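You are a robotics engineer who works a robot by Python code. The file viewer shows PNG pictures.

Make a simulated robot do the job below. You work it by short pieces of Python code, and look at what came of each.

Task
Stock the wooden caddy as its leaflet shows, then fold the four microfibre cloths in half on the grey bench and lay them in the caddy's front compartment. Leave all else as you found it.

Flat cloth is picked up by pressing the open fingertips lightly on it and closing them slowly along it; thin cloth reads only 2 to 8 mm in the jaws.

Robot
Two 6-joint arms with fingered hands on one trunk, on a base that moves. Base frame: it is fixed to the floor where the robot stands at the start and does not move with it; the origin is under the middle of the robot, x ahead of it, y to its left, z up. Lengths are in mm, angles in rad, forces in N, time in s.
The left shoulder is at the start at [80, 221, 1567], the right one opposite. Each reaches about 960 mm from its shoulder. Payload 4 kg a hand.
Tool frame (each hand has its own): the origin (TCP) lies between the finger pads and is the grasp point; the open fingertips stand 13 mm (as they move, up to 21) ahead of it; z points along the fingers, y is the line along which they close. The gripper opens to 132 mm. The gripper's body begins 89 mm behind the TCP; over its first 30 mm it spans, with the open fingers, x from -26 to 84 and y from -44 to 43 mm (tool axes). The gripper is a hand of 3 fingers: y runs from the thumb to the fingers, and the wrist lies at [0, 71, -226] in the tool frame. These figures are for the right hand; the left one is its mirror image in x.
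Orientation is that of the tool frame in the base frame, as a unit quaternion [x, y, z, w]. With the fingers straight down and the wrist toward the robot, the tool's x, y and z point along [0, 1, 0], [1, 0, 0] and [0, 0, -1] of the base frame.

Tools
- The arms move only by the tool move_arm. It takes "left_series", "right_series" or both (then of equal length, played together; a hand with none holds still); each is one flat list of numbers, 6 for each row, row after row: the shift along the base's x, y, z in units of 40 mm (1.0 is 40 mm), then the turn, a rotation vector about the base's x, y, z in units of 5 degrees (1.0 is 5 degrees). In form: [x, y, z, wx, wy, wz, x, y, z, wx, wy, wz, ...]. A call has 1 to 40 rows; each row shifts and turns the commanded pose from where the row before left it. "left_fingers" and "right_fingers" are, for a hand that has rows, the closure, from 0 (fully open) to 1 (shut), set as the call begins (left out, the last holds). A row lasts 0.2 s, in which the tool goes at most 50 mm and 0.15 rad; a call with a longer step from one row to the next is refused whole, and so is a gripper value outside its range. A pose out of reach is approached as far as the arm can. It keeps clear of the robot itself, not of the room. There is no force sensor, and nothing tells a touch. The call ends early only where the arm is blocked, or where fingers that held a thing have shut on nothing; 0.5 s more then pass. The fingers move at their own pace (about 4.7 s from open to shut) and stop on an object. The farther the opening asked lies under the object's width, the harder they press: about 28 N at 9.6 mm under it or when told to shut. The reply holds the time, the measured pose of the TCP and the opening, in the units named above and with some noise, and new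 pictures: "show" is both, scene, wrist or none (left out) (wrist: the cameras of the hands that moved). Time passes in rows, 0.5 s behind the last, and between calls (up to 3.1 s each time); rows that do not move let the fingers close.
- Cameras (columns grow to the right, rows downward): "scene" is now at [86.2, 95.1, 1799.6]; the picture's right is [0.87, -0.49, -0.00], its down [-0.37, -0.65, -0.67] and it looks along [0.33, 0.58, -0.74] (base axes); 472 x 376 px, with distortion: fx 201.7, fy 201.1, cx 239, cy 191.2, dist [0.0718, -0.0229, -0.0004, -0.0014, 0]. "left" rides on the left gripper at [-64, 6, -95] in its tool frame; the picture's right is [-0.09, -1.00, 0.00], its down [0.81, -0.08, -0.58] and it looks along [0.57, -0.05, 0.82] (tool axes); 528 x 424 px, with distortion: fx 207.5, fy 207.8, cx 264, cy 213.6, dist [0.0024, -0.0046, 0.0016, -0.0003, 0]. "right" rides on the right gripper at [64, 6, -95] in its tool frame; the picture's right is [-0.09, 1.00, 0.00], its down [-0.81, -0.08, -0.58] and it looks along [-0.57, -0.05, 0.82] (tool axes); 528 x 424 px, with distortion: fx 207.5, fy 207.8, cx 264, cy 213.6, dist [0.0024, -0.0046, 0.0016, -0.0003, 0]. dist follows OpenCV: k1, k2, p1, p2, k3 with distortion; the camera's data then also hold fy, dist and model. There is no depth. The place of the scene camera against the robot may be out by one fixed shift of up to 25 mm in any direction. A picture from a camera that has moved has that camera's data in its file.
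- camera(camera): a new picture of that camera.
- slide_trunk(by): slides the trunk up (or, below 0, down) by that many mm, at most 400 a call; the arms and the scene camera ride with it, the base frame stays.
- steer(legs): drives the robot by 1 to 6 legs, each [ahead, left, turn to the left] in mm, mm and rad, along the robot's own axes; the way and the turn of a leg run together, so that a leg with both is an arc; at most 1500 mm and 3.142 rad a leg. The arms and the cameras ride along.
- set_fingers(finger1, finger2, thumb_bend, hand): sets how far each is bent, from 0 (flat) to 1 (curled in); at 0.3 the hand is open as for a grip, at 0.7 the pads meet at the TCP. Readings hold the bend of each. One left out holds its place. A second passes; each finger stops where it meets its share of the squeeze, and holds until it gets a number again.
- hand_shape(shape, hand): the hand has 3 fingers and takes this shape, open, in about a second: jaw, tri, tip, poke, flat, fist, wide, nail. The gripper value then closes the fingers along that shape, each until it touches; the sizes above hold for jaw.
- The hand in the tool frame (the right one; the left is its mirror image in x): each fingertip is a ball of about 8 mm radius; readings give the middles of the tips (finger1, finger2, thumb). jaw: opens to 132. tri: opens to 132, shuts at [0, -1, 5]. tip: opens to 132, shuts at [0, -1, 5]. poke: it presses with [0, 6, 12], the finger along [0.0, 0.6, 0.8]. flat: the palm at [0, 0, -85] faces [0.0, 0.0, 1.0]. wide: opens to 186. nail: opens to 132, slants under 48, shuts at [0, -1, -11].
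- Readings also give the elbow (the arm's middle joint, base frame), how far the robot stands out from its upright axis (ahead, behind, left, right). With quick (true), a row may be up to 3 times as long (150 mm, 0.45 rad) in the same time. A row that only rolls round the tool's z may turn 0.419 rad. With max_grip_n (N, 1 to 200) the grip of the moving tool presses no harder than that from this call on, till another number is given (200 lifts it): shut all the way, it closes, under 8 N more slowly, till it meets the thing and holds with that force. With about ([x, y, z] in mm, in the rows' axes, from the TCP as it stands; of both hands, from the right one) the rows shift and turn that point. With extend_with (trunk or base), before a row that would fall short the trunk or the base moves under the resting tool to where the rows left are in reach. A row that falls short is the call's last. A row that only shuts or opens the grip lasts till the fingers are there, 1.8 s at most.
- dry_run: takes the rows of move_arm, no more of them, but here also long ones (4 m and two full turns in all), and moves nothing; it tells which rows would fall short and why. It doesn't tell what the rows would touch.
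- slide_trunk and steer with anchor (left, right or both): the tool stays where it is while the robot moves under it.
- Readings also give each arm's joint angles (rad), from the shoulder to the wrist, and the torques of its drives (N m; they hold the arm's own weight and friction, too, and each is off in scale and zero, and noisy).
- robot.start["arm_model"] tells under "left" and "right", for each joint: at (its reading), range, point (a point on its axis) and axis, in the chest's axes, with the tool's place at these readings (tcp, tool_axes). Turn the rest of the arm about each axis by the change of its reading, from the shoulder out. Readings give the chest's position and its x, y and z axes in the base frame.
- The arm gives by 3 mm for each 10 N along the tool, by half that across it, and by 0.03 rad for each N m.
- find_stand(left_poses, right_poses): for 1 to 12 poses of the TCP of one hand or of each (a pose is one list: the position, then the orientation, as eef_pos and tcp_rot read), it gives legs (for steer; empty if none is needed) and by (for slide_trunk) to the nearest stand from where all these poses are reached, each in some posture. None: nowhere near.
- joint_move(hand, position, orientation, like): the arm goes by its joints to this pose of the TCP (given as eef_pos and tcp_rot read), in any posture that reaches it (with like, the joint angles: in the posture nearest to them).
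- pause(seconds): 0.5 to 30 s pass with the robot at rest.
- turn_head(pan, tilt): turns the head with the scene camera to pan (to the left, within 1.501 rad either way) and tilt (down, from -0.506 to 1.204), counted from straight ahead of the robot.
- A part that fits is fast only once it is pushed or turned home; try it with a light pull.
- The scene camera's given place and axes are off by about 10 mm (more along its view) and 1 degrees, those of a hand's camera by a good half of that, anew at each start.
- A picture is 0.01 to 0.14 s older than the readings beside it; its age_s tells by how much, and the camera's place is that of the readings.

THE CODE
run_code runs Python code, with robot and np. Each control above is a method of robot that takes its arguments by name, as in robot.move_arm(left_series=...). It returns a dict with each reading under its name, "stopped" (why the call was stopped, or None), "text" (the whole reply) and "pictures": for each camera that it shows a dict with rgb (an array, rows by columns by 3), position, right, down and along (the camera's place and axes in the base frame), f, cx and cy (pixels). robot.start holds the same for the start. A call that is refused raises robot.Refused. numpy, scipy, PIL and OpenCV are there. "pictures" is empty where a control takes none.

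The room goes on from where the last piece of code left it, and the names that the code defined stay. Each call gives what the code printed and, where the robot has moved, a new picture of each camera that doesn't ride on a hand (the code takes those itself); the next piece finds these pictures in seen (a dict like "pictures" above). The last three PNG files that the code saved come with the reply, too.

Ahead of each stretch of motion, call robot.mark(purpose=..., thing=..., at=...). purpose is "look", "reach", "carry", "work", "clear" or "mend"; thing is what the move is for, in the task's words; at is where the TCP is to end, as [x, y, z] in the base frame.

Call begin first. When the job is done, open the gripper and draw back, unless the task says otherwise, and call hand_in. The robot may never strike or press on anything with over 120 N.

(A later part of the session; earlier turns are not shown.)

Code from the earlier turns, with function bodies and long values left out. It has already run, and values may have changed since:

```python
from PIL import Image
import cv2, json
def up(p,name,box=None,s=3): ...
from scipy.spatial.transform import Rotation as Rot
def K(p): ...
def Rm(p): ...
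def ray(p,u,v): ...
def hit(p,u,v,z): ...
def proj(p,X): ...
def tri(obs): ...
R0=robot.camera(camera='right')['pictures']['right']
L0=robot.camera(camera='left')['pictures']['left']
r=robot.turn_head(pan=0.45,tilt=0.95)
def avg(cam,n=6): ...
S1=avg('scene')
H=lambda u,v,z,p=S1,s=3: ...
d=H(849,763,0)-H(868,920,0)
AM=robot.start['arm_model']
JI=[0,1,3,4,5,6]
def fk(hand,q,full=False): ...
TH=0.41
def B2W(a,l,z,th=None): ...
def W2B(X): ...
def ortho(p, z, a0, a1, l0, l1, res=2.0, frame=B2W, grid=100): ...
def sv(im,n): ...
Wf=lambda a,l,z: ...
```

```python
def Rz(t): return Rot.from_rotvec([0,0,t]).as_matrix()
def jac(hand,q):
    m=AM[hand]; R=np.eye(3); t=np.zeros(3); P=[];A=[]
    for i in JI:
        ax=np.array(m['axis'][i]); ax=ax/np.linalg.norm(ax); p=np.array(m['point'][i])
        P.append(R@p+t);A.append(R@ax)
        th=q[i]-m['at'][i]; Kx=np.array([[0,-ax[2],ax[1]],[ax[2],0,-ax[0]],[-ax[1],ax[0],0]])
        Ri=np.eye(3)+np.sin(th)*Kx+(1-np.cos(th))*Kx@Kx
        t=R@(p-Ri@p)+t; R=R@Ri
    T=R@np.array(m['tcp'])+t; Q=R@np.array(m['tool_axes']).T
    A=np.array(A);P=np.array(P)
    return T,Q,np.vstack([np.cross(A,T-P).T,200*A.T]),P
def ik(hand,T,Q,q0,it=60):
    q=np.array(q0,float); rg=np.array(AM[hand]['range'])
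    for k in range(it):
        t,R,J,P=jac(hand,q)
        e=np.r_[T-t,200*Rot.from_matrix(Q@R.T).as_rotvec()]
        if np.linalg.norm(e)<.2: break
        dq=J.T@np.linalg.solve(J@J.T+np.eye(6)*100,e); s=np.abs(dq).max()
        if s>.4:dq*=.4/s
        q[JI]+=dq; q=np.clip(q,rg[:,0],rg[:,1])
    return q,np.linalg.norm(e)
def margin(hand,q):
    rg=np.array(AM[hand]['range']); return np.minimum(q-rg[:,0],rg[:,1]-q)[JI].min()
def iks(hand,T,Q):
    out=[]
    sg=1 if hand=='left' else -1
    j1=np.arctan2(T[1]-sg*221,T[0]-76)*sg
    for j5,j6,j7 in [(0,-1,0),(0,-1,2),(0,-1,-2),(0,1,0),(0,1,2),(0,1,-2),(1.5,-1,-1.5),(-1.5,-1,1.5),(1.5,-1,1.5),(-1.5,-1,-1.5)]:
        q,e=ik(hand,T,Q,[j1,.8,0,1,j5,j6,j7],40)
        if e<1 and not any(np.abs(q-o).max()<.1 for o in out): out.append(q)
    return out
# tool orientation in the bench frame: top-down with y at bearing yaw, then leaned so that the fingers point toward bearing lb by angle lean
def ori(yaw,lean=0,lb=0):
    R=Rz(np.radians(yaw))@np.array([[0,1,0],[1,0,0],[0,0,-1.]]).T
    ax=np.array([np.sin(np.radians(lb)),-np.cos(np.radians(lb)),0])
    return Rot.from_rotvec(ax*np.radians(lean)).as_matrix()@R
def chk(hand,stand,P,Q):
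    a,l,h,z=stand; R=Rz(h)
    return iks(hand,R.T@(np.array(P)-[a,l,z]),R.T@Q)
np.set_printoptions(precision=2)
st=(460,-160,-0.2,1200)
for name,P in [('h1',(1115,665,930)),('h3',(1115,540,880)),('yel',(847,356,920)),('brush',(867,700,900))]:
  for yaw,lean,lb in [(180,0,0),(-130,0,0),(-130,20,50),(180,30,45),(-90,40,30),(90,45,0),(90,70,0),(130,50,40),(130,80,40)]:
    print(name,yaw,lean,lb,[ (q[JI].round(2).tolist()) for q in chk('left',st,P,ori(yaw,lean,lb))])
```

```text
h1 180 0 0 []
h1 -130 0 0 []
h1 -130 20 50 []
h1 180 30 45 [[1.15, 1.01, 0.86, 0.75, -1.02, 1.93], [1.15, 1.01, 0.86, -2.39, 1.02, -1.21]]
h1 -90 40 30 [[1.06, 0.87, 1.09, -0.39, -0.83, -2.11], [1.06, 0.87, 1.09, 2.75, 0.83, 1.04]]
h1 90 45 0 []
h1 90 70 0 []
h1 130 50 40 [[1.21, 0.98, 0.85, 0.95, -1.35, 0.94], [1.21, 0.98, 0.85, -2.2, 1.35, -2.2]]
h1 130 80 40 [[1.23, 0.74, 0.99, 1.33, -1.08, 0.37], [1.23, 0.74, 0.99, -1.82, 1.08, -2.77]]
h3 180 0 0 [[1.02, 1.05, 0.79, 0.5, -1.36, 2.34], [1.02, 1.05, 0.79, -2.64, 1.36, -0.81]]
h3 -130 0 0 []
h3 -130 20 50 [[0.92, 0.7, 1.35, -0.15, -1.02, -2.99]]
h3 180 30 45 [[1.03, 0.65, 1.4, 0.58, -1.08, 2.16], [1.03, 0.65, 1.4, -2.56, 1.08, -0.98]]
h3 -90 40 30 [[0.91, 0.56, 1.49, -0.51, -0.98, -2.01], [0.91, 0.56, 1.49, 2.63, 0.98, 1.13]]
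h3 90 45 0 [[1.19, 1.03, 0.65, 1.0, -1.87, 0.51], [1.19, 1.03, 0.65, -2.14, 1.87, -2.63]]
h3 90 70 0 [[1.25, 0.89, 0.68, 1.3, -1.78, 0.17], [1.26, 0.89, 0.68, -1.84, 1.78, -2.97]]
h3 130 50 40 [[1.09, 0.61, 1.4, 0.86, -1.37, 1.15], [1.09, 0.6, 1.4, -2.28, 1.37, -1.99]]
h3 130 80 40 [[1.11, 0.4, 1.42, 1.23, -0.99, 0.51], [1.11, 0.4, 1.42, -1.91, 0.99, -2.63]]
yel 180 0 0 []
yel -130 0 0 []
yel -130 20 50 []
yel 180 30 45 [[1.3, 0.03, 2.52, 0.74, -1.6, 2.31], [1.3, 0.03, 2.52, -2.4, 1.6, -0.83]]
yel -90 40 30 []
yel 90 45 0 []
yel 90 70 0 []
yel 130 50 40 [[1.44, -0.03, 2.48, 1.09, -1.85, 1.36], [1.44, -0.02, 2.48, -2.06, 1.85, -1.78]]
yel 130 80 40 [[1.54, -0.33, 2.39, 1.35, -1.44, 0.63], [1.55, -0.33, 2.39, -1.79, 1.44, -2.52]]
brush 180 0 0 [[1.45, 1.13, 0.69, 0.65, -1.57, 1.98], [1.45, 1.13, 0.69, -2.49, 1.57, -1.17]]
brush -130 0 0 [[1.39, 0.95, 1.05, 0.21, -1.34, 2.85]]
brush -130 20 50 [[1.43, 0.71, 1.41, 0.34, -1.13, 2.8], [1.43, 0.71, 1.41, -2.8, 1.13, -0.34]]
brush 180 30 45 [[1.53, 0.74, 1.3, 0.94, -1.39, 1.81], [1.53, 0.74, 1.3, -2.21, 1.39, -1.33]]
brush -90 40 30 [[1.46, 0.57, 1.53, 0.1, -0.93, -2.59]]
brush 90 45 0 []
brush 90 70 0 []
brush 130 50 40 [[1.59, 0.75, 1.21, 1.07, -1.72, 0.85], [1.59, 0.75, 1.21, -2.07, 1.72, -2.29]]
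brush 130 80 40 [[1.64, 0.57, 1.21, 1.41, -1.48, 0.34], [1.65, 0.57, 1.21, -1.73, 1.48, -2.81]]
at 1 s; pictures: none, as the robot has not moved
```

```python
from scipy.interpolate import PchipInterpolator
from scipy.spatial.transform import Slerp
ST={'r':r}
def RB(): return Rz(TH)
def pose(hand,r=None):
    r=r or ST['r']
    return W2B(r[hand+'_eef_pos']), RB().T@Rot.from_quat(r[hand+'_tcp_rot']).as_matrix()
CMD={}
def sync(hand): CMD[hand]=pose(hand)
def path(start,wps,v=42,w=0.13,n=None,ease=True):
    # wps: (P,Q[,v]) in the bench frame
    Ps=[np.array(start[0],float)];Qs=[start[1]];S=[0]
    for wp in wps:
        P=np.array(wp[0],float);Q=Qs[-1] if wp[1] is None else wp[1]; vv=wp[2] if len(wp)>2 else v
        c=max(np.linalg.norm(P-Ps[-1])/vv,np.linalg.norm(Rot.from_matrix(Q@Qs[-1].T).as_rotvec())/w,.05)
        Ps.append(P);Qs.append(Q);S.append(S[-1]+c)
    S=np.array(S); f=PchipInterpolator(S,np.array(Ps)) ; sl=Slerp(S,Rot.from_matrix(np.array(Qs)))
    N=n or int(np.ceil(S[-1]+(1 if ease else 0)))
    while True:
        sp=np.ones(N)
        if ease and N>=3: sp[0]=.5;sp[-1]=.5
        s=np.minimum(np.r_[0,np.cumsum(sp)]/sp.sum()*S[-1],S[-1])
        P=f(s);Q=sl(s)
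        if n or (np.linalg.norm(np.diff(P,axis=0),axis=1).max()<49 and (Q[1:]*Q[:-1].inv()).magnitude().max()<.147): break
        N+=1
    return P,Q.as_matrix()
def series(P,Q):
    R=RB(); out=[]
    for i in range(1,len(P)):
        out+=list(R@(P[i]-P[i-1])/40)+list(R@Rot.from_matrix(Q[i]@Q[i-1].T).as_rotvec()/np.radians(5))
    return [float(x) for x in out]
def sim(hand,P,Q,r=None,verbose=False):
    r=r or ST['r']; C=np.array(r['chest position']);A=np.array(r['chest axes']); q=np.array(r[hand+'_joint angles']); res=[]
    for p,o in zip(P,Q):
        q2,e=ik(hand,A@(RB()@p-C),A@RB()@o,q); el=W2B(A.T@jac(hand,q2)[3][2]+C)
        res.append((e,margin(hand,q2),np.abs(q2-q).max(),el[2])); q=q2
        if verbose: print(p.round(),q[JI],round(e,1),el.round())
    res=np.array(res); print(hand,'rows',len(P)-1,'err %.1f margin %.2f step %.2f elbow z %.0f'%(res[:,0].max(),res[:,1].min(),res[:,2].max(),res[:,3].min()),'end q',q[JI])
    return res,q
def plan(left=None,right=None,**kw):
    W={h:x for h,x in(('left',left),('right',right)) if x is not None}
    pl={h:path(CMD[h],x,**kw) for h,x in W.items()}
    N=max(len(p[0])-1 for p in pl.values())
    kw2=dict(kw);kw2['n']=N
    return {h:(pl[h] if len(pl[h][0])-1==N else path(CMD[h],W[h],**kw2)) for h in W}
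def dry(pl,verbose=False):
    for h,(P,Q) in pl.items(): sim(h,P,Q,verbose=verbose)
    d=robot.dry_run(**{h+'_series':series(*pl[h])[:240] for h in pl}); print(d['text'][:700]); return d
def show(r,hands=('left','right')):
    print('t',r['clock'],'stopped',r['stopped'],'chest z',r['chest position'][2])
    for h in hands:
        P,Q=pose(h,r); print(h,P,'err',P-CMD[h][0],'rot err',np.degrees(Rot.from_matrix(Q@CMD[h][1].T).as_rotvec()),'gap',r[h+'_finger_gap'],'q',np.array(r[h+'_joint angles'])[JI],'tq',np.array(r[h+'_joint torques'])[JI])
def run(pl,hold=0,**kw):
    a={h+'_series':series(*pl[h])+[0.]*(6*hold) for h in pl}
    r=robot.move_arm(**a,**kw); ST['r']=r
    for h in pl: CMD[h]=(pl[h][0][-1],pl[h][1][-1])
    if r['stopped']: print(r['text'])
    show(r,list(pl)); return r
def mark(purpose,thing,P=None):
    if P is None: robot.mark(purpose=purpose,thing=thing)
    else: robot.mark(purpose=purpose,thing=thing,at=[float(x) for x in B2W(*P)])
sync('left');sync('right')
# pose wanted after the drive -> pose now
stand=np.array([445,-170.]);hs=-0.17
def pre(P,Q):
    R=Rz(-TH-0.004)@Rz(-hs); return R@(np.array(P,float)-[*stand,0])+W2B([-2,1,0]),R@Q
Lw=pre((850,430,1230),ori(115,75,25)); Rw=pre((900,-330,1270),ori(-100,45,0))
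print(Lw[0],Rw[0],CMD['left'][0],CMD['right'][0])
pl=plan(left=[Lw],right=[Rw]); d=dry(pl,True)
```

```text
[ 536.52  486.1  1230.  ] [ 401.43 -263.47 1270.  ] [445.79 487.29 973.4 ] [ 522.98 -217.92  975.8 ]
[446. 487. 973.] [ 1.1   0.19  1.46 -0.66 -1.94 -1.26] 0.0 [ 246.  241. 1207.]
[448. 487. 980.] [ 1.12  0.21  1.47 -0.62 -1.98 -1.25] 0.0 [ 248.  246. 1208.]
[453. 487. 994.] [ 1.16  0.23  1.49 -0.53 -2.01 -1.21] 12.5 [ 252.  255. 1211.]
[ 458.  487. 1007.] [ 1.2   0.26  1.5  -0.44 -2.01 -1.17] 34.0 [ 254.  264. 1214.]
[ 462.  487. 1021.] [ 1.24  0.28  1.52 -0.34 -2.01 -1.11] 55.3 [ 255.  273. 1217.]
[ 467.  487. 1034.] [ 1.28  0.29  1.54 -0.23 -2.01 -1.04] 75.8 [ 255.  281. 1219.]
[ 472.  487. 1048.] [ 1.32  0.31  1.56 -0.11 -2.01 -0.95] 95.1 [ 253.  289. 1221.]
[ 477.  487. 1061.] [ 1.36  0.32  1.58  0.02 -2.01 -0.85] 112.2 [ 250.  295. 1223.]
[ 482.  487. 1075.] [ 1.4   0.32  1.61  0.17 -2.01 -0.73] 126.0 [ 245.  299. 1223.]
[ 486.  487. 1088.] [ 1.44  0.32  1.63  0.32 -2.01 -0.6 ] 134.8 [ 239.  302. 1223.]
[ 491.  487. 1102.] [ 1.48  0.31  1.65  0.48 -2.01 -0.46] 137.5 [ 233.  302. 1221.]
[ 496.  487. 1115.] [ 1.52  0.29  1.66  0.64 -2.01 -0.31] 133.3 [ 226.  300. 1219.]
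[ 501.  487. 1129.] [ 1.55  0.28  1.68  0.78 -2.01 -0.18] 122.9 [ 220.  296. 1217.]
[ 505.  487. 1142.] [ 1.57  0.25  1.7   0.92 -2.01 -0.05] 107.0 [ 214.  290. 1214.]
[ 510.  486. 1156.] [ 1.58  0.22  1.72  1.03 -2.01  0.07] 86.6 [ 208.  281. 1210.]
[ 515.  486. 1169.] [ 1.59  0.19  1.75  1.14 -2.01  0.17] 62.5 [ 203.  271. 1207.]
[ 520.  486. 1183.] [ 1.59  0.16  1.79  1.22 -2.01  0.27] 35.6 [ 198.  260. 1203.]
[ 525.  486. 1196.] [ 1.59  0.12  1.83  1.3  -2.01  0.36] 6.4 [ 192.  247. 1200.]
[ 529.  486. 1210.] [ 1.59  0.08  1.88  1.36 -1.93  0.43] 0.0 [ 187.  233. 1196.]
[ 534.  486. 1223.] [ 1.58  0.04  1.92  1.41 -1.81  0.5 ] 0.0 [ 181.  218. 1194.]
[ 537.  486. 1230.] [ 1.57  0.01  1.95  1.43 -1.75  0.54] 0.0 [ 178.  210. 1193.]
left rows 20 err 137.5 margin 0.00 step 0.16 elbow z 1193 end q [ 1.57  0.01  1.95  1.43 -1.75  0.54]
[ 523. -218.  976.] [-0.39  0.73  0.62  0.27 -2.    0.43] 0.0 [ 263. -240. 1313.]
[ 520. -219.  984.] [-0.38  0.67  0.76  0.31 -2.01  0.47] 12.4 [ 247. -242. 1296.]
[ 513. -222.  999.] [-0.36  0.58  0.97  0.38 -2.01  0.56] 29.9 [ 221. -247. 1274.]
[ 507. -224. 1015.] [-0.34  0.51  1.14  0.45 -2.01  0.65] 38.6 [ 200. -250. 1258.]
[ 501. -226. 1030.] [-0.31  0.45  1.28  0.52 -2.01  0.73] 41.7 [ 180. -253. 1246.]
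[ 494. -229. 1045.] [-0.29  0.39  1.4   0.58 -2.01  0.82] 40.7 [ 163. -255. 1236.]
[ 488. -231. 1061.] [-0.27  0.34  1.51  0.64 -2.01  0.9 ] 36.5 [ 146. -257. 1227.]
[ 481. -234. 1076.] [-0.25  0.3   1.62  0.69 -2.01  0.98] 29.8 [ 130. -257. 1220.]
[ 475. -236. 1092.] [-0.24  0.26  1.72  0.73 -2.01  1.05] 21.1 [ 115. -257. 1214.]
[ 469. -238. 1107.] [-0.22  0.21  1.81  0.77 -2.01  1.12] 10.9 [ 100. -257. 1209.]
[ 462. -241. 1123.] [-0.2   0.18  1.9   0.79 -2.01  1.18] 0.0 [  86. -256. 1205.]
[ 456. -243. 1138.] [-0.19  0.14  1.98  0.81 -1.96  1.25] 0.0 [  72. -254. 1201.]
[ 449. -245. 1154.] [-0.17  0.1   2.06  0.83 -1.92  1.31] 0.0 [  59. -252. 1198.]
[ 443. -248. 1169.] [-0.16  0.06  2.13  0.83 -1.87  1.37] 0.0 [  46. -250. 1196.]
[ 437. -250. 1185.] [-0.15  0.03  2.21  0.83 -1.82  1.42] 0.0 [  33. -247. 1194.]
[ 430. -253. 1200.] [-0.15 -0.    2.28  0.83 -1.76  1.48] 0.0 [  21. -244. 1192.]
[ 424. -255. 1216.] [-0.15 -0.04  2.34  0.81 -1.7   1.54] 0.0 [   9. -241. 1191.]
[ 417. -257. 1231.] [-0.15 -0.07  2.41  0.78 -1.65  1.59] 0.0 [  -2. -238. 1191.]
[ 411. -260. 1247.] [-0.16 -0.1   2.47  0.75 -1.59  1.65] 0.0 [ -13. -235. 1191.]
[ 405. -262. 1262.] [-0.17 -0.12  2.52  0.71 -1.53  1.71] 0.0 [ -23. -232. 1191.]
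[ 401. -263. 1270.] [-0.18 -0.14  2.55  0.68 -1.5   1.75] 0.0 [ -28. -231. 1191.]
right rows 20 err 41.7 margin 0.00 step 0.21 elbow z 1191 end q [-0.18 -0.14  2.55  0.68 -1.5   1.75]
left hand would fall short: row 2, 3, 4, 5, 6, 7, 8, 9, 10, 11, 12, 13, 14, 15, 16, 17, 18, 19, 20 (row 2: joint 5 at its end (1 is at the shoulder); short by 8.0 mm and 0.07 rad; another posture of the arm reaches the last pose; with extend_with the robot looks for a place from which the rows are in reach)
right hand would fall short: row 1, 2, 3, 4, 5, 6, 7, 8, 9, 10, 11, 12, 13, 14, 15, 16, 17, 18, 19, 20 (row 1: joint 5 at its end (1 is at the shoulder); short by 9.0 mm and 0.035 rad; another posture of the arm reaches the last pose; with extend_with the robot looks for a place from which the rows are in reach)
left fingertips at the last pose, as now bent (base frame): [[262.0, 723.0, 1
at 1 s; pictures: scene
```

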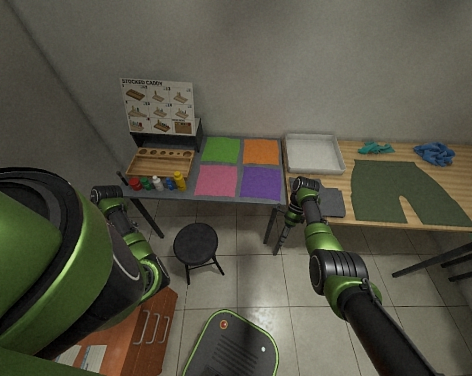

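```python
def toC(P,Q,r=None):
    r=r or ST['r']; C=np.array(r['chest position']);A=np.array(r['chest axes']); return A@(RB()@np.array(P,float)-C),A@RB()@Q
def fromC(T,R,r=None):
    r=r or ST['r']; C=np.array(r['chest position']);A=np.array(r['chest axes']); return W2B(A.T@T+C),RB().T@A.T@R
def jwps(hand,P,Q,seed=None,n=8,q0=None):
    q0=np.array(ST['r'][hand+'_joint angles']) if q0 is None else q0
    if seed is None:
        c=iks(hand,*toC(P,Q)); q1=min(c,key=lambda q:np.abs(q-q0).sum())
    else: q1,e=ik(hand,*toC(P,Q),seed)
    out=[fromC(*fk(hand,q0+(q1-q0)*k/n)) for k in range(1,n)]
    return out+[(np.array(P,float),Q)]
Rw=pre((930,-330,1250),ori(-100,45,0))
pl=plan(left=jwps('left',*Lw,seed=[1.57,0.01,0,1.95,1.43,-1.75,0.54]),right=jwps('right',*Rw,seed=[-0.18,-0.14,0,2.5,0.68,-1.5,1.75])); d=dry(pl,True)
```

```text
[446. 487. 973.] [ 1.1   0.19  1.46 -0.66 -1.94 -1.26] 0.0 [ 246.  241. 1207.]
[452. 486. 973.] [ 1.11  0.19  1.48 -0.61 -1.94 -1.22] 0.0 [ 244.  241. 1206.]
[463. 485. 974.] [ 1.14  0.18  1.51 -0.51 -1.93 -1.13] 0.0 [ 240.  240. 1205.]
[475. 484. 975.] [ 1.16  0.17  1.54 -0.41 -1.92 -1.05] 0.0 [ 234.  239. 1204.]
[486. 484. 979.] [ 1.18  0.16  1.55 -0.31 -1.91 -0.96] 0.0 [ 231.  239. 1203.]
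[498. 484. 985.] [ 1.21  0.15  1.58 -0.21 -1.9  -0.87] 0.0 [ 227.  238. 1203.]
[509. 484. 992.] [ 1.23  0.14  1.6  -0.11 -1.89 -0.79] 0.0 [ 223.  237. 1202.]
[ 519.  485. 1002.] [ 1.25  0.14  1.62 -0.01 -1.89 -0.7 ] 0.0 [ 220.  237. 1201.]
[ 528.  486. 1013.] [ 1.27  0.13  1.65  0.09 -1.88 -0.62] 0.0 [ 216.  235. 1200.]
[ 535.  488. 1025.] [ 1.3   0.12  1.67  0.19 -1.87 -0.53] 0.0 [ 213.  234. 1200.]
[ 542.  489. 1038.] [ 1.32  0.11  1.69  0.3  -1.86 -0.44] 0.0 [ 210.  233. 1199.]
[ 547.  491. 1053.] [ 1.34  0.1   1.72  0.4  -1.85 -0.35] 0.0 [ 206.  231. 1198.]
[ 552.  493. 1068.] [ 1.37  0.09  1.74  0.5  -1.84 -0.26] 0.0 [ 204.  230. 1198.]
[ 555.  494. 1085.] [ 1.39  0.08  1.76  0.6  -1.83 -0.17] 0.0 [ 200.  228. 1197.]
[ 556.  495. 1102.] [ 1.41  0.07  1.79  0.71 -1.82 -0.08] 0.0 [ 197.  226. 1196.]
[ 556.  496. 1120.] [ 1.44  0.07  1.81  0.82 -1.82  0.01] 0.0 [ 194.  225. 1196.]
[ 556.  496. 1138.] [ 1.46  0.06  1.83  0.92 -1.8   0.1 ] 0.0 [ 191.  222. 1195.]
[ 554.  496. 1158.] [ 1.49  0.05  1.86  1.04 -1.8   0.2 ] 0.0 [ 188.  221. 1195.]
[ 550.  494. 1177.] [ 1.51  0.04  1.88  1.14 -1.78  0.29] 0.0 [ 185.  217. 1194.]
[ 546.  492. 1198.] [ 1.54  0.03  1.91  1.26 -1.78  0.39] 0.0 [ 183.  216. 1194.]
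[ 540.  488. 1219.] [ 1.56  0.02  1.93  1.37 -1.76  0.49] 0.0 [ 180.  213. 1193.]
[ 537.  486. 1230.] [ 1.57  0.01  1.95  1.43 -1.75  0.54] 0.0 [ 178.  210. 1193.]
left rows 21 err 0.0 margin 0.07 step 0.11 elbow z 1193 end q [ 1.57  0.01  1.95  1.43 -1.75  0.54]
[ 523. -218.  976.] [-0.39  0.73  0.62  0.27 -2.    0.43] 0.0 [ 263. -240. 1313.]
[ 527. -221.  977.] [-0.38  0.7   0.68  0.29 -1.99  0.46] 0.0 [ 257. -241. 1306.]
[ 534. -228.  979.] [-0.37  0.66  0.78  0.31 -1.97  0.52] 0.0 [ 244. -244. 1293.]
[ 540. -234.  983.] [-0.36  0.61  0.88  0.32 -1.95  0.58] 0.0 [ 231. -246. 1282.]
[ 546. -240.  987.] [-0.35  0.57  0.96  0.35 -1.92  0.64] 0.0 [ 220. -248. 1273.]
[ 550. -246.  994.] [-0.34  0.54  1.04  0.36 -1.89  0.7 ] 0.0 [ 209. -250. 1264.]
[ 553. -252. 1002.] [-0.33  0.49  1.13  0.38 -1.87  0.76] 0.0 [ 196. -251. 1255.]
[ 554. -257. 1011.] [-0.32  0.45  1.22  0.41 -1.84  0.82] 0.0 [ 183. -252. 1247.]
[ 554. -262. 1022.] [-0.31  0.41  1.31  0.42 -1.81  0.89] 0.0 [ 170. -253. 1240.]
[ 553. -267. 1034.] [-0.3   0.38  1.39  0.45 -1.78  0.95] 0.0 [ 158. -253. 1233.]
[ 550. -271. 1047.] [-0.29  0.34  1.48  0.47 -1.75  1.01] 0.0 [ 144. -254. 1226.]
[ 546. -275. 1061.] [-0.28  0.3   1.57  0.48 -1.72  1.07] 0.0 [ 130. -253. 1220.]
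[ 540. -278. 1076.] [-0.27  0.26  1.65  0.51 -1.7   1.14] 0.0 [ 116. -253. 1214.]
[ 532. -280. 1093.] [-0.26  0.22  1.75  0.53 -1.67  1.2 ] 0.0 [ 101. -252. 1209.]
[ 523. -282. 1110.] [-0.25  0.17  1.83  0.55 -1.64  1.27] 0.0 [  87. -251. 1205.]
[ 513. -283. 1129.] [-0.24  0.13  1.93  0.57 -1.61  1.33] 0.0 [  71. -250. 1201.]
[ 501. -283. 1149.] [-0.23  0.09  2.02  0.59 -1.58  1.4 ] 0.0 [  56. -248. 1198.]
[ 488. -282. 1170.] [-0.21  0.05  2.11  0.61 -1.55  1.46] 0.0 [  41. -245. 1195.]
[ 473. -280. 1191.] [-0.2   0.01  2.2   0.63 -1.52  1.53] 0.0 [  25. -243. 1193.]
[ 457. -277. 1214.] [-0.19 -0.03  2.3   0.66 -1.49  1.59] 0.0 [  10. -240. 1191.]
[ 440. -273. 1238.] [-0.18 -0.08  2.39  0.68 -1.46  1.66] 0.0 [  -6. -236. 1191.]
[ 431. -271. 1250.] [-0.18 -0.1   2.44  0.68 -1.44  1.7 ] 0.0 [ -14. -234. 1191.]
right rows 21 err 0.0 margin 0.01 step 0.10 elbow z 1191 end q [-0.18 -0.1   2.44  0.68 -1.44  1.7 ]
every row is in reach
left fingertips at the last pose, as now bent (base frame): [[262.0, 724.0, 1241.0], [257.0, 721.0, 1218.0], [343.0, 599.0, 1230.0]]
right fingertips at the last pose, as now bent (base frame): [[517.0, -151.0, 1247.0], [500.0, -150.0, 1230.0], [502.0, -3.0, 1257.0]]
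at 1 s; pictures: scene
```

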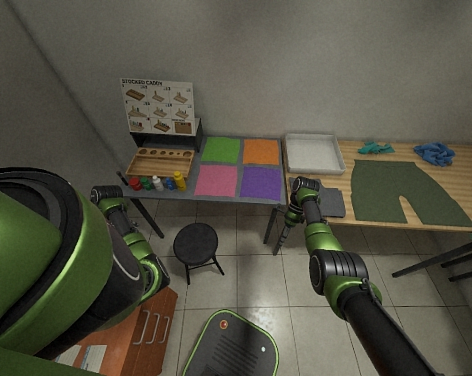

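```python
mark('reach','raise the hands toward the leaflet and the caddy',Lw[0])
r=run(pl)
mark('reach','stand at the grey bench beside the stool',(850,430,1230))
r=robot.steer(legs=[[474,-37,0.244]]); ST['r']=r; sync('left');sync('right'); print(r['text'])
S2=avg('scene');L2=avg('left');R2=avg('right')
up(S2,'a.png',s=3);up(L2,'l.png',s=2.5);up(R2,'r.png',s=2)
```

```text
t 7.0 stopped None chest z 1567.3
left [ 535.28  485.47 1231.3 ] err [-1.24 -0.63  1.3 ] rot err [-0.19  0.24 -0.21] gap 131.8 q [ 1.58  0.01  1.96  1.43 -1.76  0.55] tq [ 0.32  6.68  7.46  1.01  0.21 -0.49]
right [ 429.81 -270.98 1250.7 ] err [-0.74 -0.27  0.7 ] rot err [-0.11  0.07  0.06] gap 131.8 q [-0.17 -0.1   2.45  0.69 -1.45  1.7 ] tq [-1.08  9.09  2.89  0.61  0.67 -0.19]
clock: 10.3
left_eef_pos: [610.6, 727.5, 1231.9]
left_tcp_rot: [-0.323, 0.726, 0.246, 0.555]
left_finger_gap: 131.8
left_shape: jaw
left_bend: [0.3, 0.3, 0.3]
left_fingertips: [[-12.6, 73.6, 5.5], [11.8, 74.2, 4.9], [0.0, -75.2, 4.7]]
left_joint angles: [1.583, 0.012, 0.0, 1.958, 1.433, -1.765, 0.548]
left_joint torques: [-0.29, 7.07, -0.69, 6.96, 0.94, 0.34, -0.46]
left_elbow: [494.0, 293.0, 1193.0]
right_eef_pos: [981.6, 59.6, 1252.0]
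right_tcp_rot: [0.918, 0.106, 0.367, -0.108]
right_finger_gap: 131.8
right_shape: jaw
right_bend: [0.3, 0.3, 0.3]
right_fingertips: [[11.8, 73.6, 5.3], [-12.6, 74.1, 5.3], [-0.3, -74.6, 3.9]]
right_joint angles: [-0.171, -0.105, 0.0, 2.449, 0.689, -1.45, 1.698]
right_joint torques: [-0.5, 9.78, 0.49, 2.8, 0.48, 0.79, -0.16]
right_elbow: [606.0, -178.0, 1191.0]
trunk travel left (down, up): [-820.0, 20.0]
robot x, y, heading: [481.7, 19.1, 0.236]
stands out: [530.0, 290.0, 740.0, 300.0]
chest position: [476.6, 19.4, 1567.3]
chest axes: [[0.9723, 0.2336, 0.0007], [-0.2336, 0.9723, -0.0008], [-0.0009, 0.0006, 1.0]]
head pan, tilt: [0.45, 0.951]
at 10 s; pictures: scene, a.png, l.png, r.png
```

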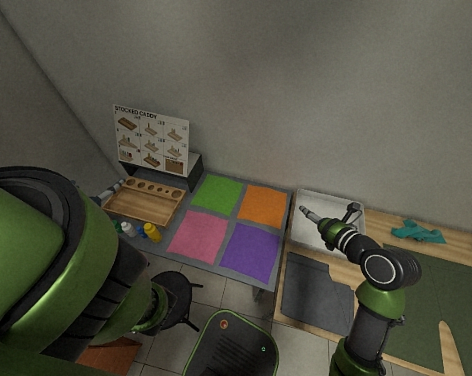

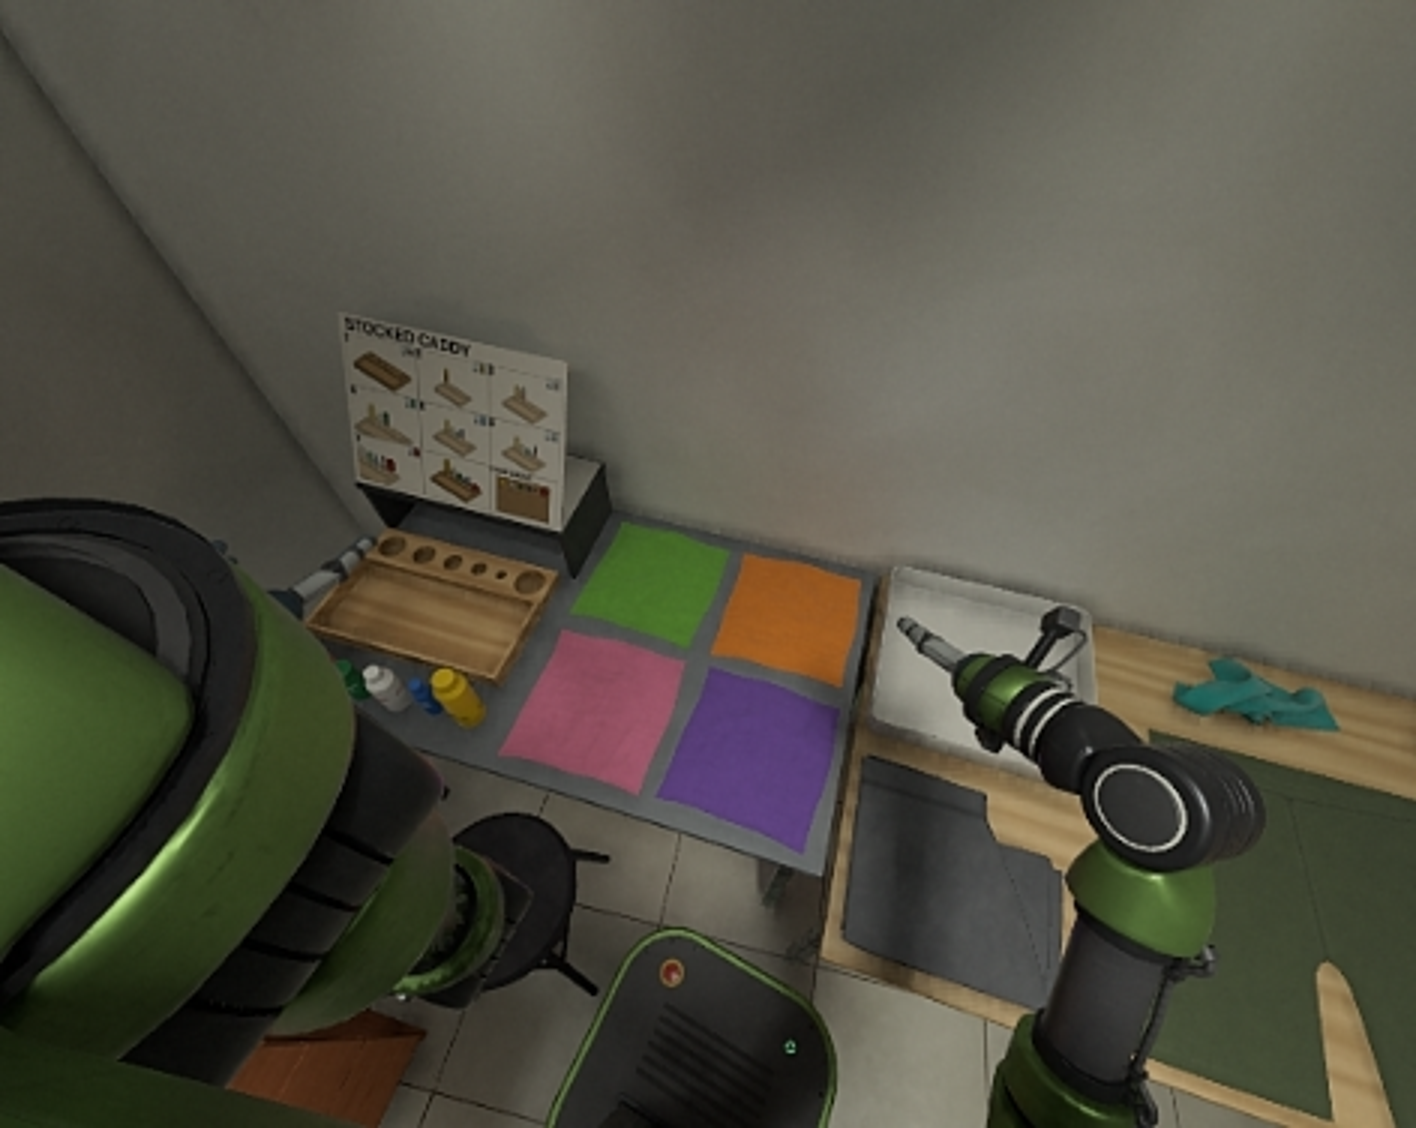

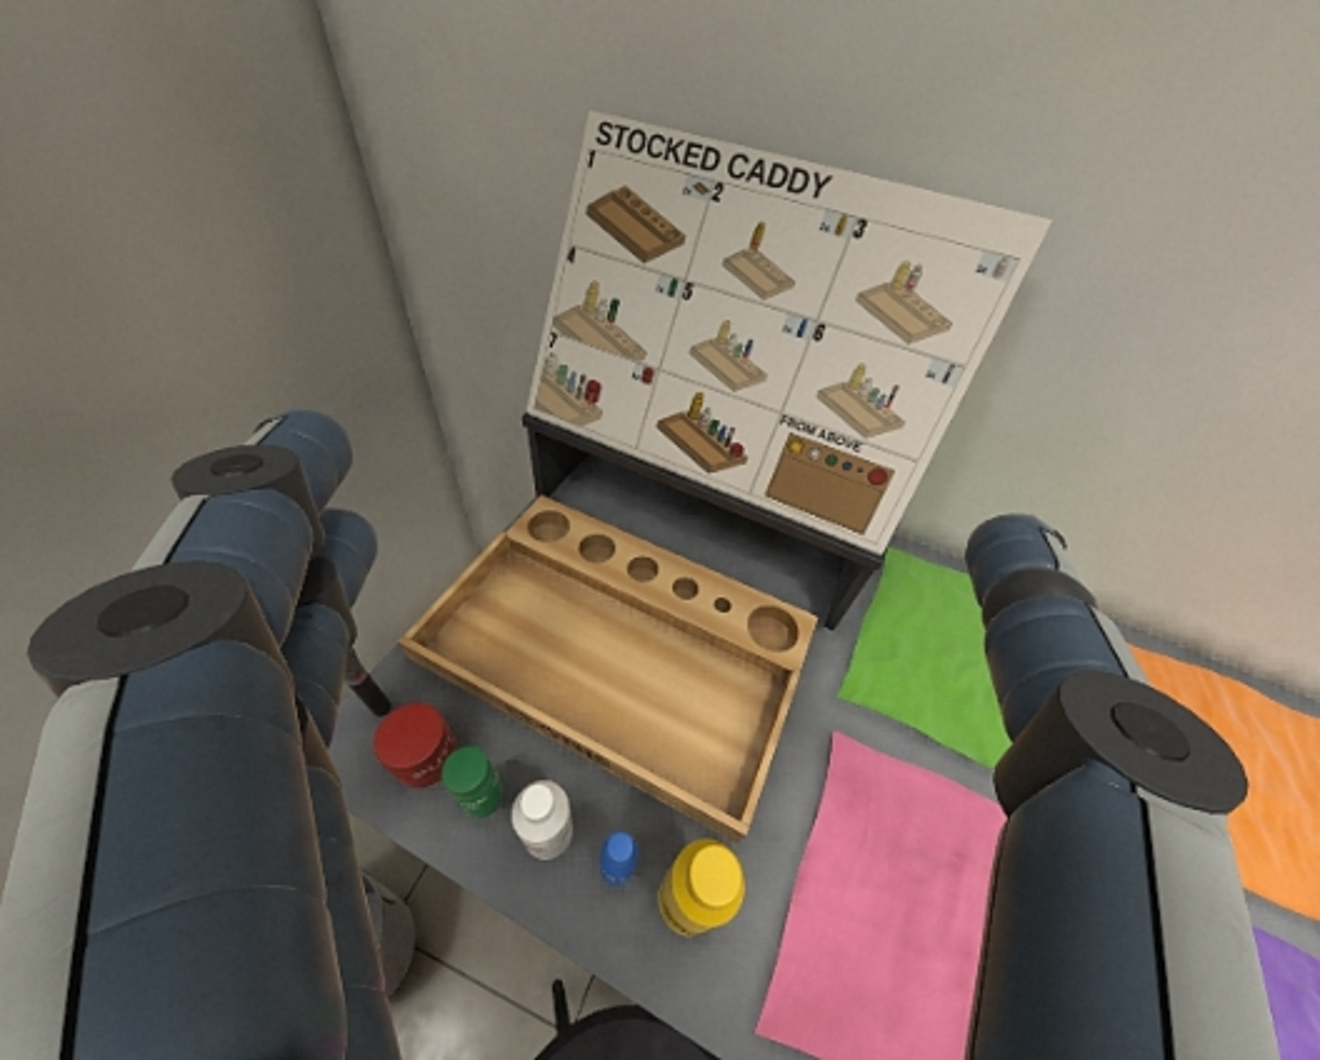

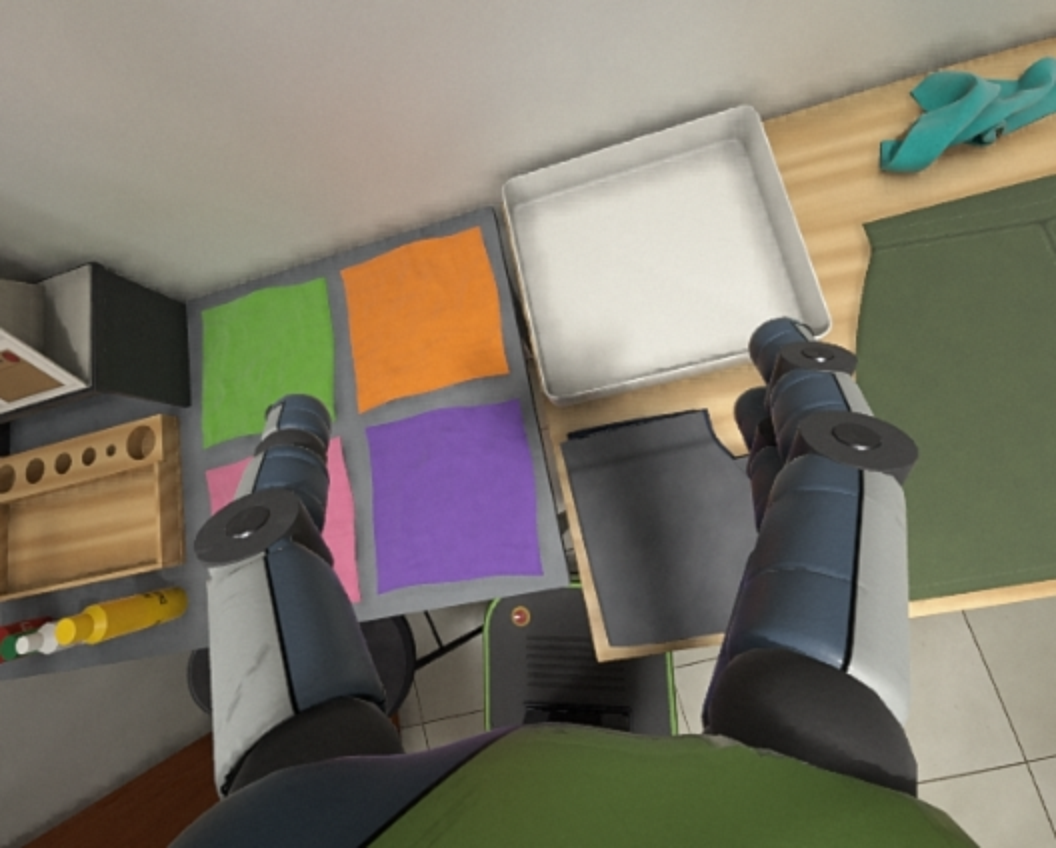

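```python
L2=avg('left',16)
src=np.float32([[590,110],[1052,220],[882,556],[527,413]])/2.5
M=cv2.getPerspectiveTransform(src,np.float32([[20,20],[1320,20],[1320,1080],[20,1080]]))
im=cv2.warpPerspective(L2['rgb'],M,(1340,1100),flags=cv2.INTER_LANCZOS4); sv(im,'a.png')
def crop(p,box,s,name=None,step=10):
    x0,y0,x1,y1=box
    im=cv2.resize(p['rgb'][y0:y1,x0:x1],None,fx=s,fy=s,interpolation=cv2.INTER_CUBIC)
    for x in range(-(-x0//step)*step,x1,step):
        X=int((x-x0+.5)*s); cv2.line(im,(X,0),(X,6),(0,255,255),1); 
        if (x//step)%2==0 or s>=6: cv2.putText(im,str(x),(X-12,18),0,.4,(0,255,255),1)
    for y in range(-(-y0//step)*step,y1,step):
        Y=int((y-y0+.5)*s); cv2.line(im,(0,Y),(6,Y),(0,255,255),1)
        if (y//step)%2==0 or s>=6: cv2.putText(im,str(y),(8,Y+4),0,.4,(0,255,255),1)
    if name: sv(im,name)
    return im
crop(L2,(130,180,350,420),5,'b.png');
crop(R2,(0,90,300,350),4,'c.png');
```

```text
at 10 s; pictures: a.png, b.png, c.png
```

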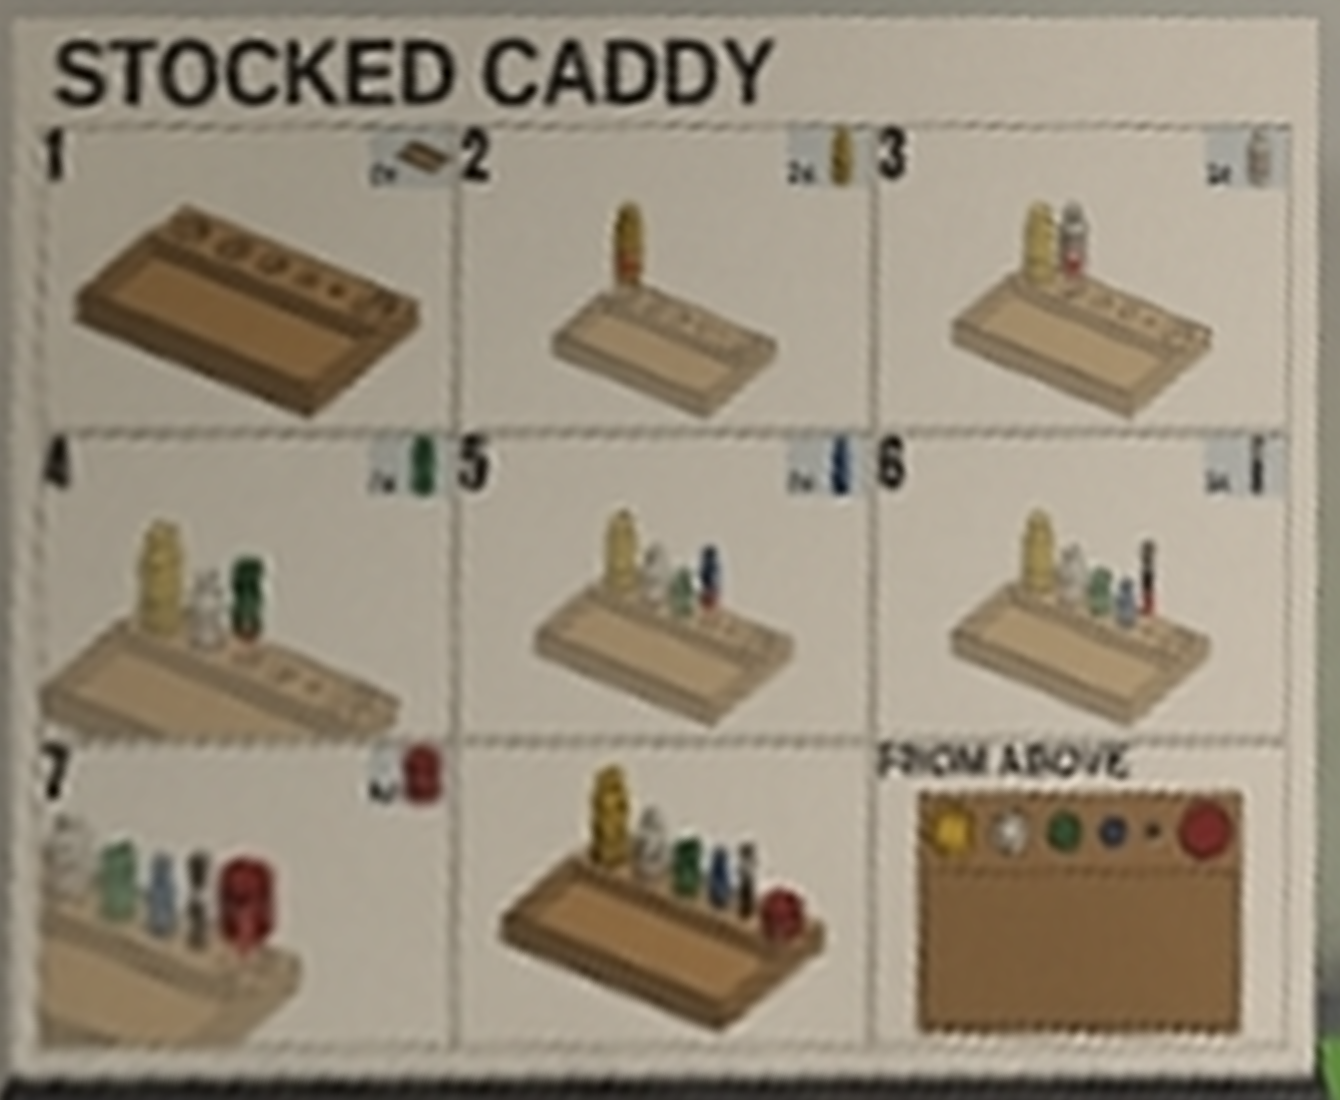

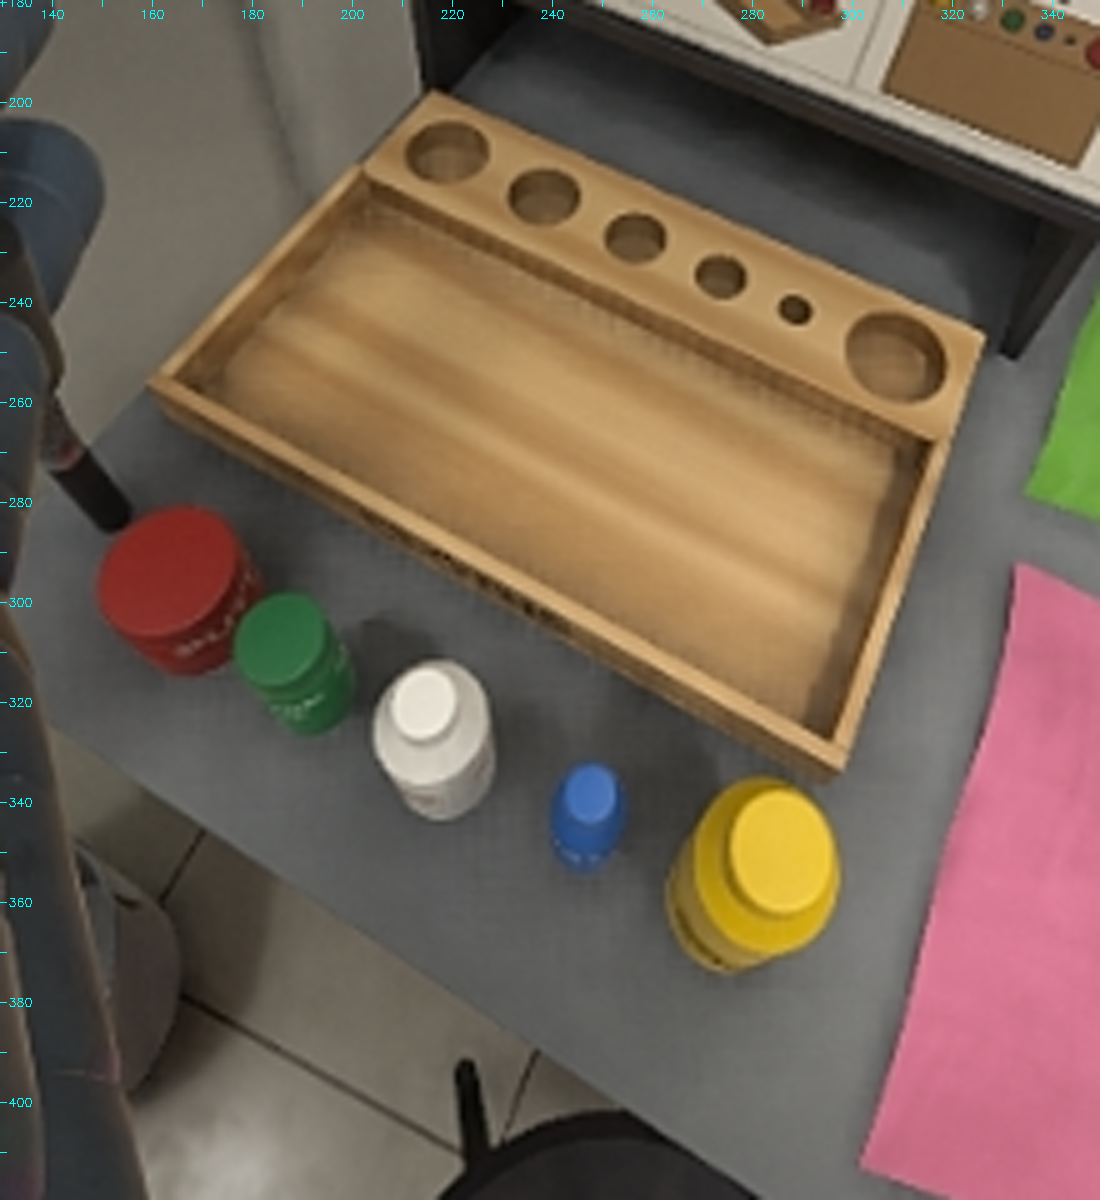

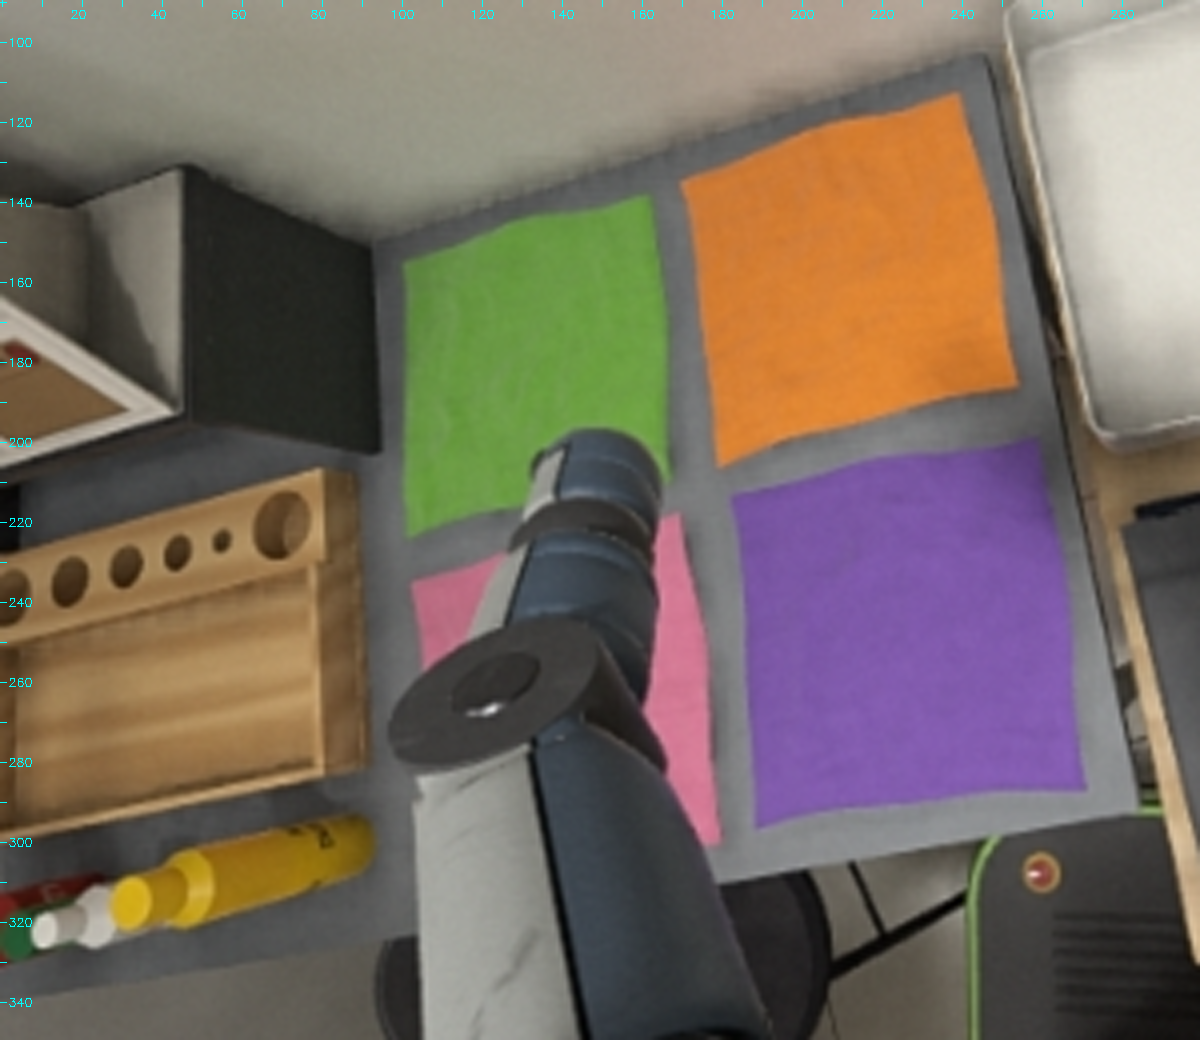

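```python
def cp(x0,y0,s): return lambda X,Y:(x0+(X+.5)/s-.5,y0+(Y+.5)/s-.5)
f=cp(130,180,5)
oL2={k:f(*v) for k,v in dict(h1=(447,152),h2=(544,197),h3=(635,238),h4=(721,276),h5=(794,310),h6=(896,358),cBR=(986,335),cBL=(434,90),cFL=(148,382),cFR=(846,770),gFL=(1026,493),pBL=(1017,563),pFL=(861,1166),foot=(1018,360),yel=(783,848),whi=(423,703),blu=(592,792),gre=(281,638),red=(168,572)).items()}
f=cp(0,90,4)
oR2={k:f(*v) for k,v in dict(h2=(70,581),h3=(126,567),h4=(177,552),h5=(222,541),h6=(282,525),cBR=(322,467),cFR=(324,775),gFL=(409,538),pBL=(412,582),gBL=(404,263),gBR=(651,195),oBL=(681,182),oBR=(960,93),oFR=(1018,386),oFL=(720,467),vBL=(733,495),vBR=(1038,437),vFR=(1086,790),vFL=(756,828),pFR=(720,843),pBR=(680,514),yel=(129,903),whi=(46,930),foot=(381,453)).items()}
for k in oL2:
    if k in oR2:
        X,e=tri([(L2,*oL2[k]),(R2,*oR2[k])]); print(k,W2B(X),e)
S2=avg('scene',16)
crop(S2,(95,160,300,295),6,'a.png');
crop(S1,(110,130,295,205),7,'b.png');
```

```text
h2 [1128.9   601.73  807.97] [5.73 5.73]
h3 [1127.74  537.65  808.92] [5.3 5.3]
h4 [1127.84  480.14  810.07] [5.63 5.63]
h5 [1126.92  432.74  810.13] [5.46 5.46]
h6 [1125.64  369.28  811.23] [6.03 6.03]
cBR [1165.27  326.59  812.42] [5.86 5.86]
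cFR [917.18 327.53 817.8 ] [7.17 7.17]
gFL [1096.89  276.91  784.73] [5.61 5.61]
pBL [1057.1   273.03  786.77] [7.33 7.33]
foot [1177.38  300.58  784.97] [5.12 5.12]
yel [859.14 353.42 920.55] [6.81 6.81]
whi [848.2  489.17 883.31] [6.98 6.98]
at 10 s; pictures: a.png, b.png
```

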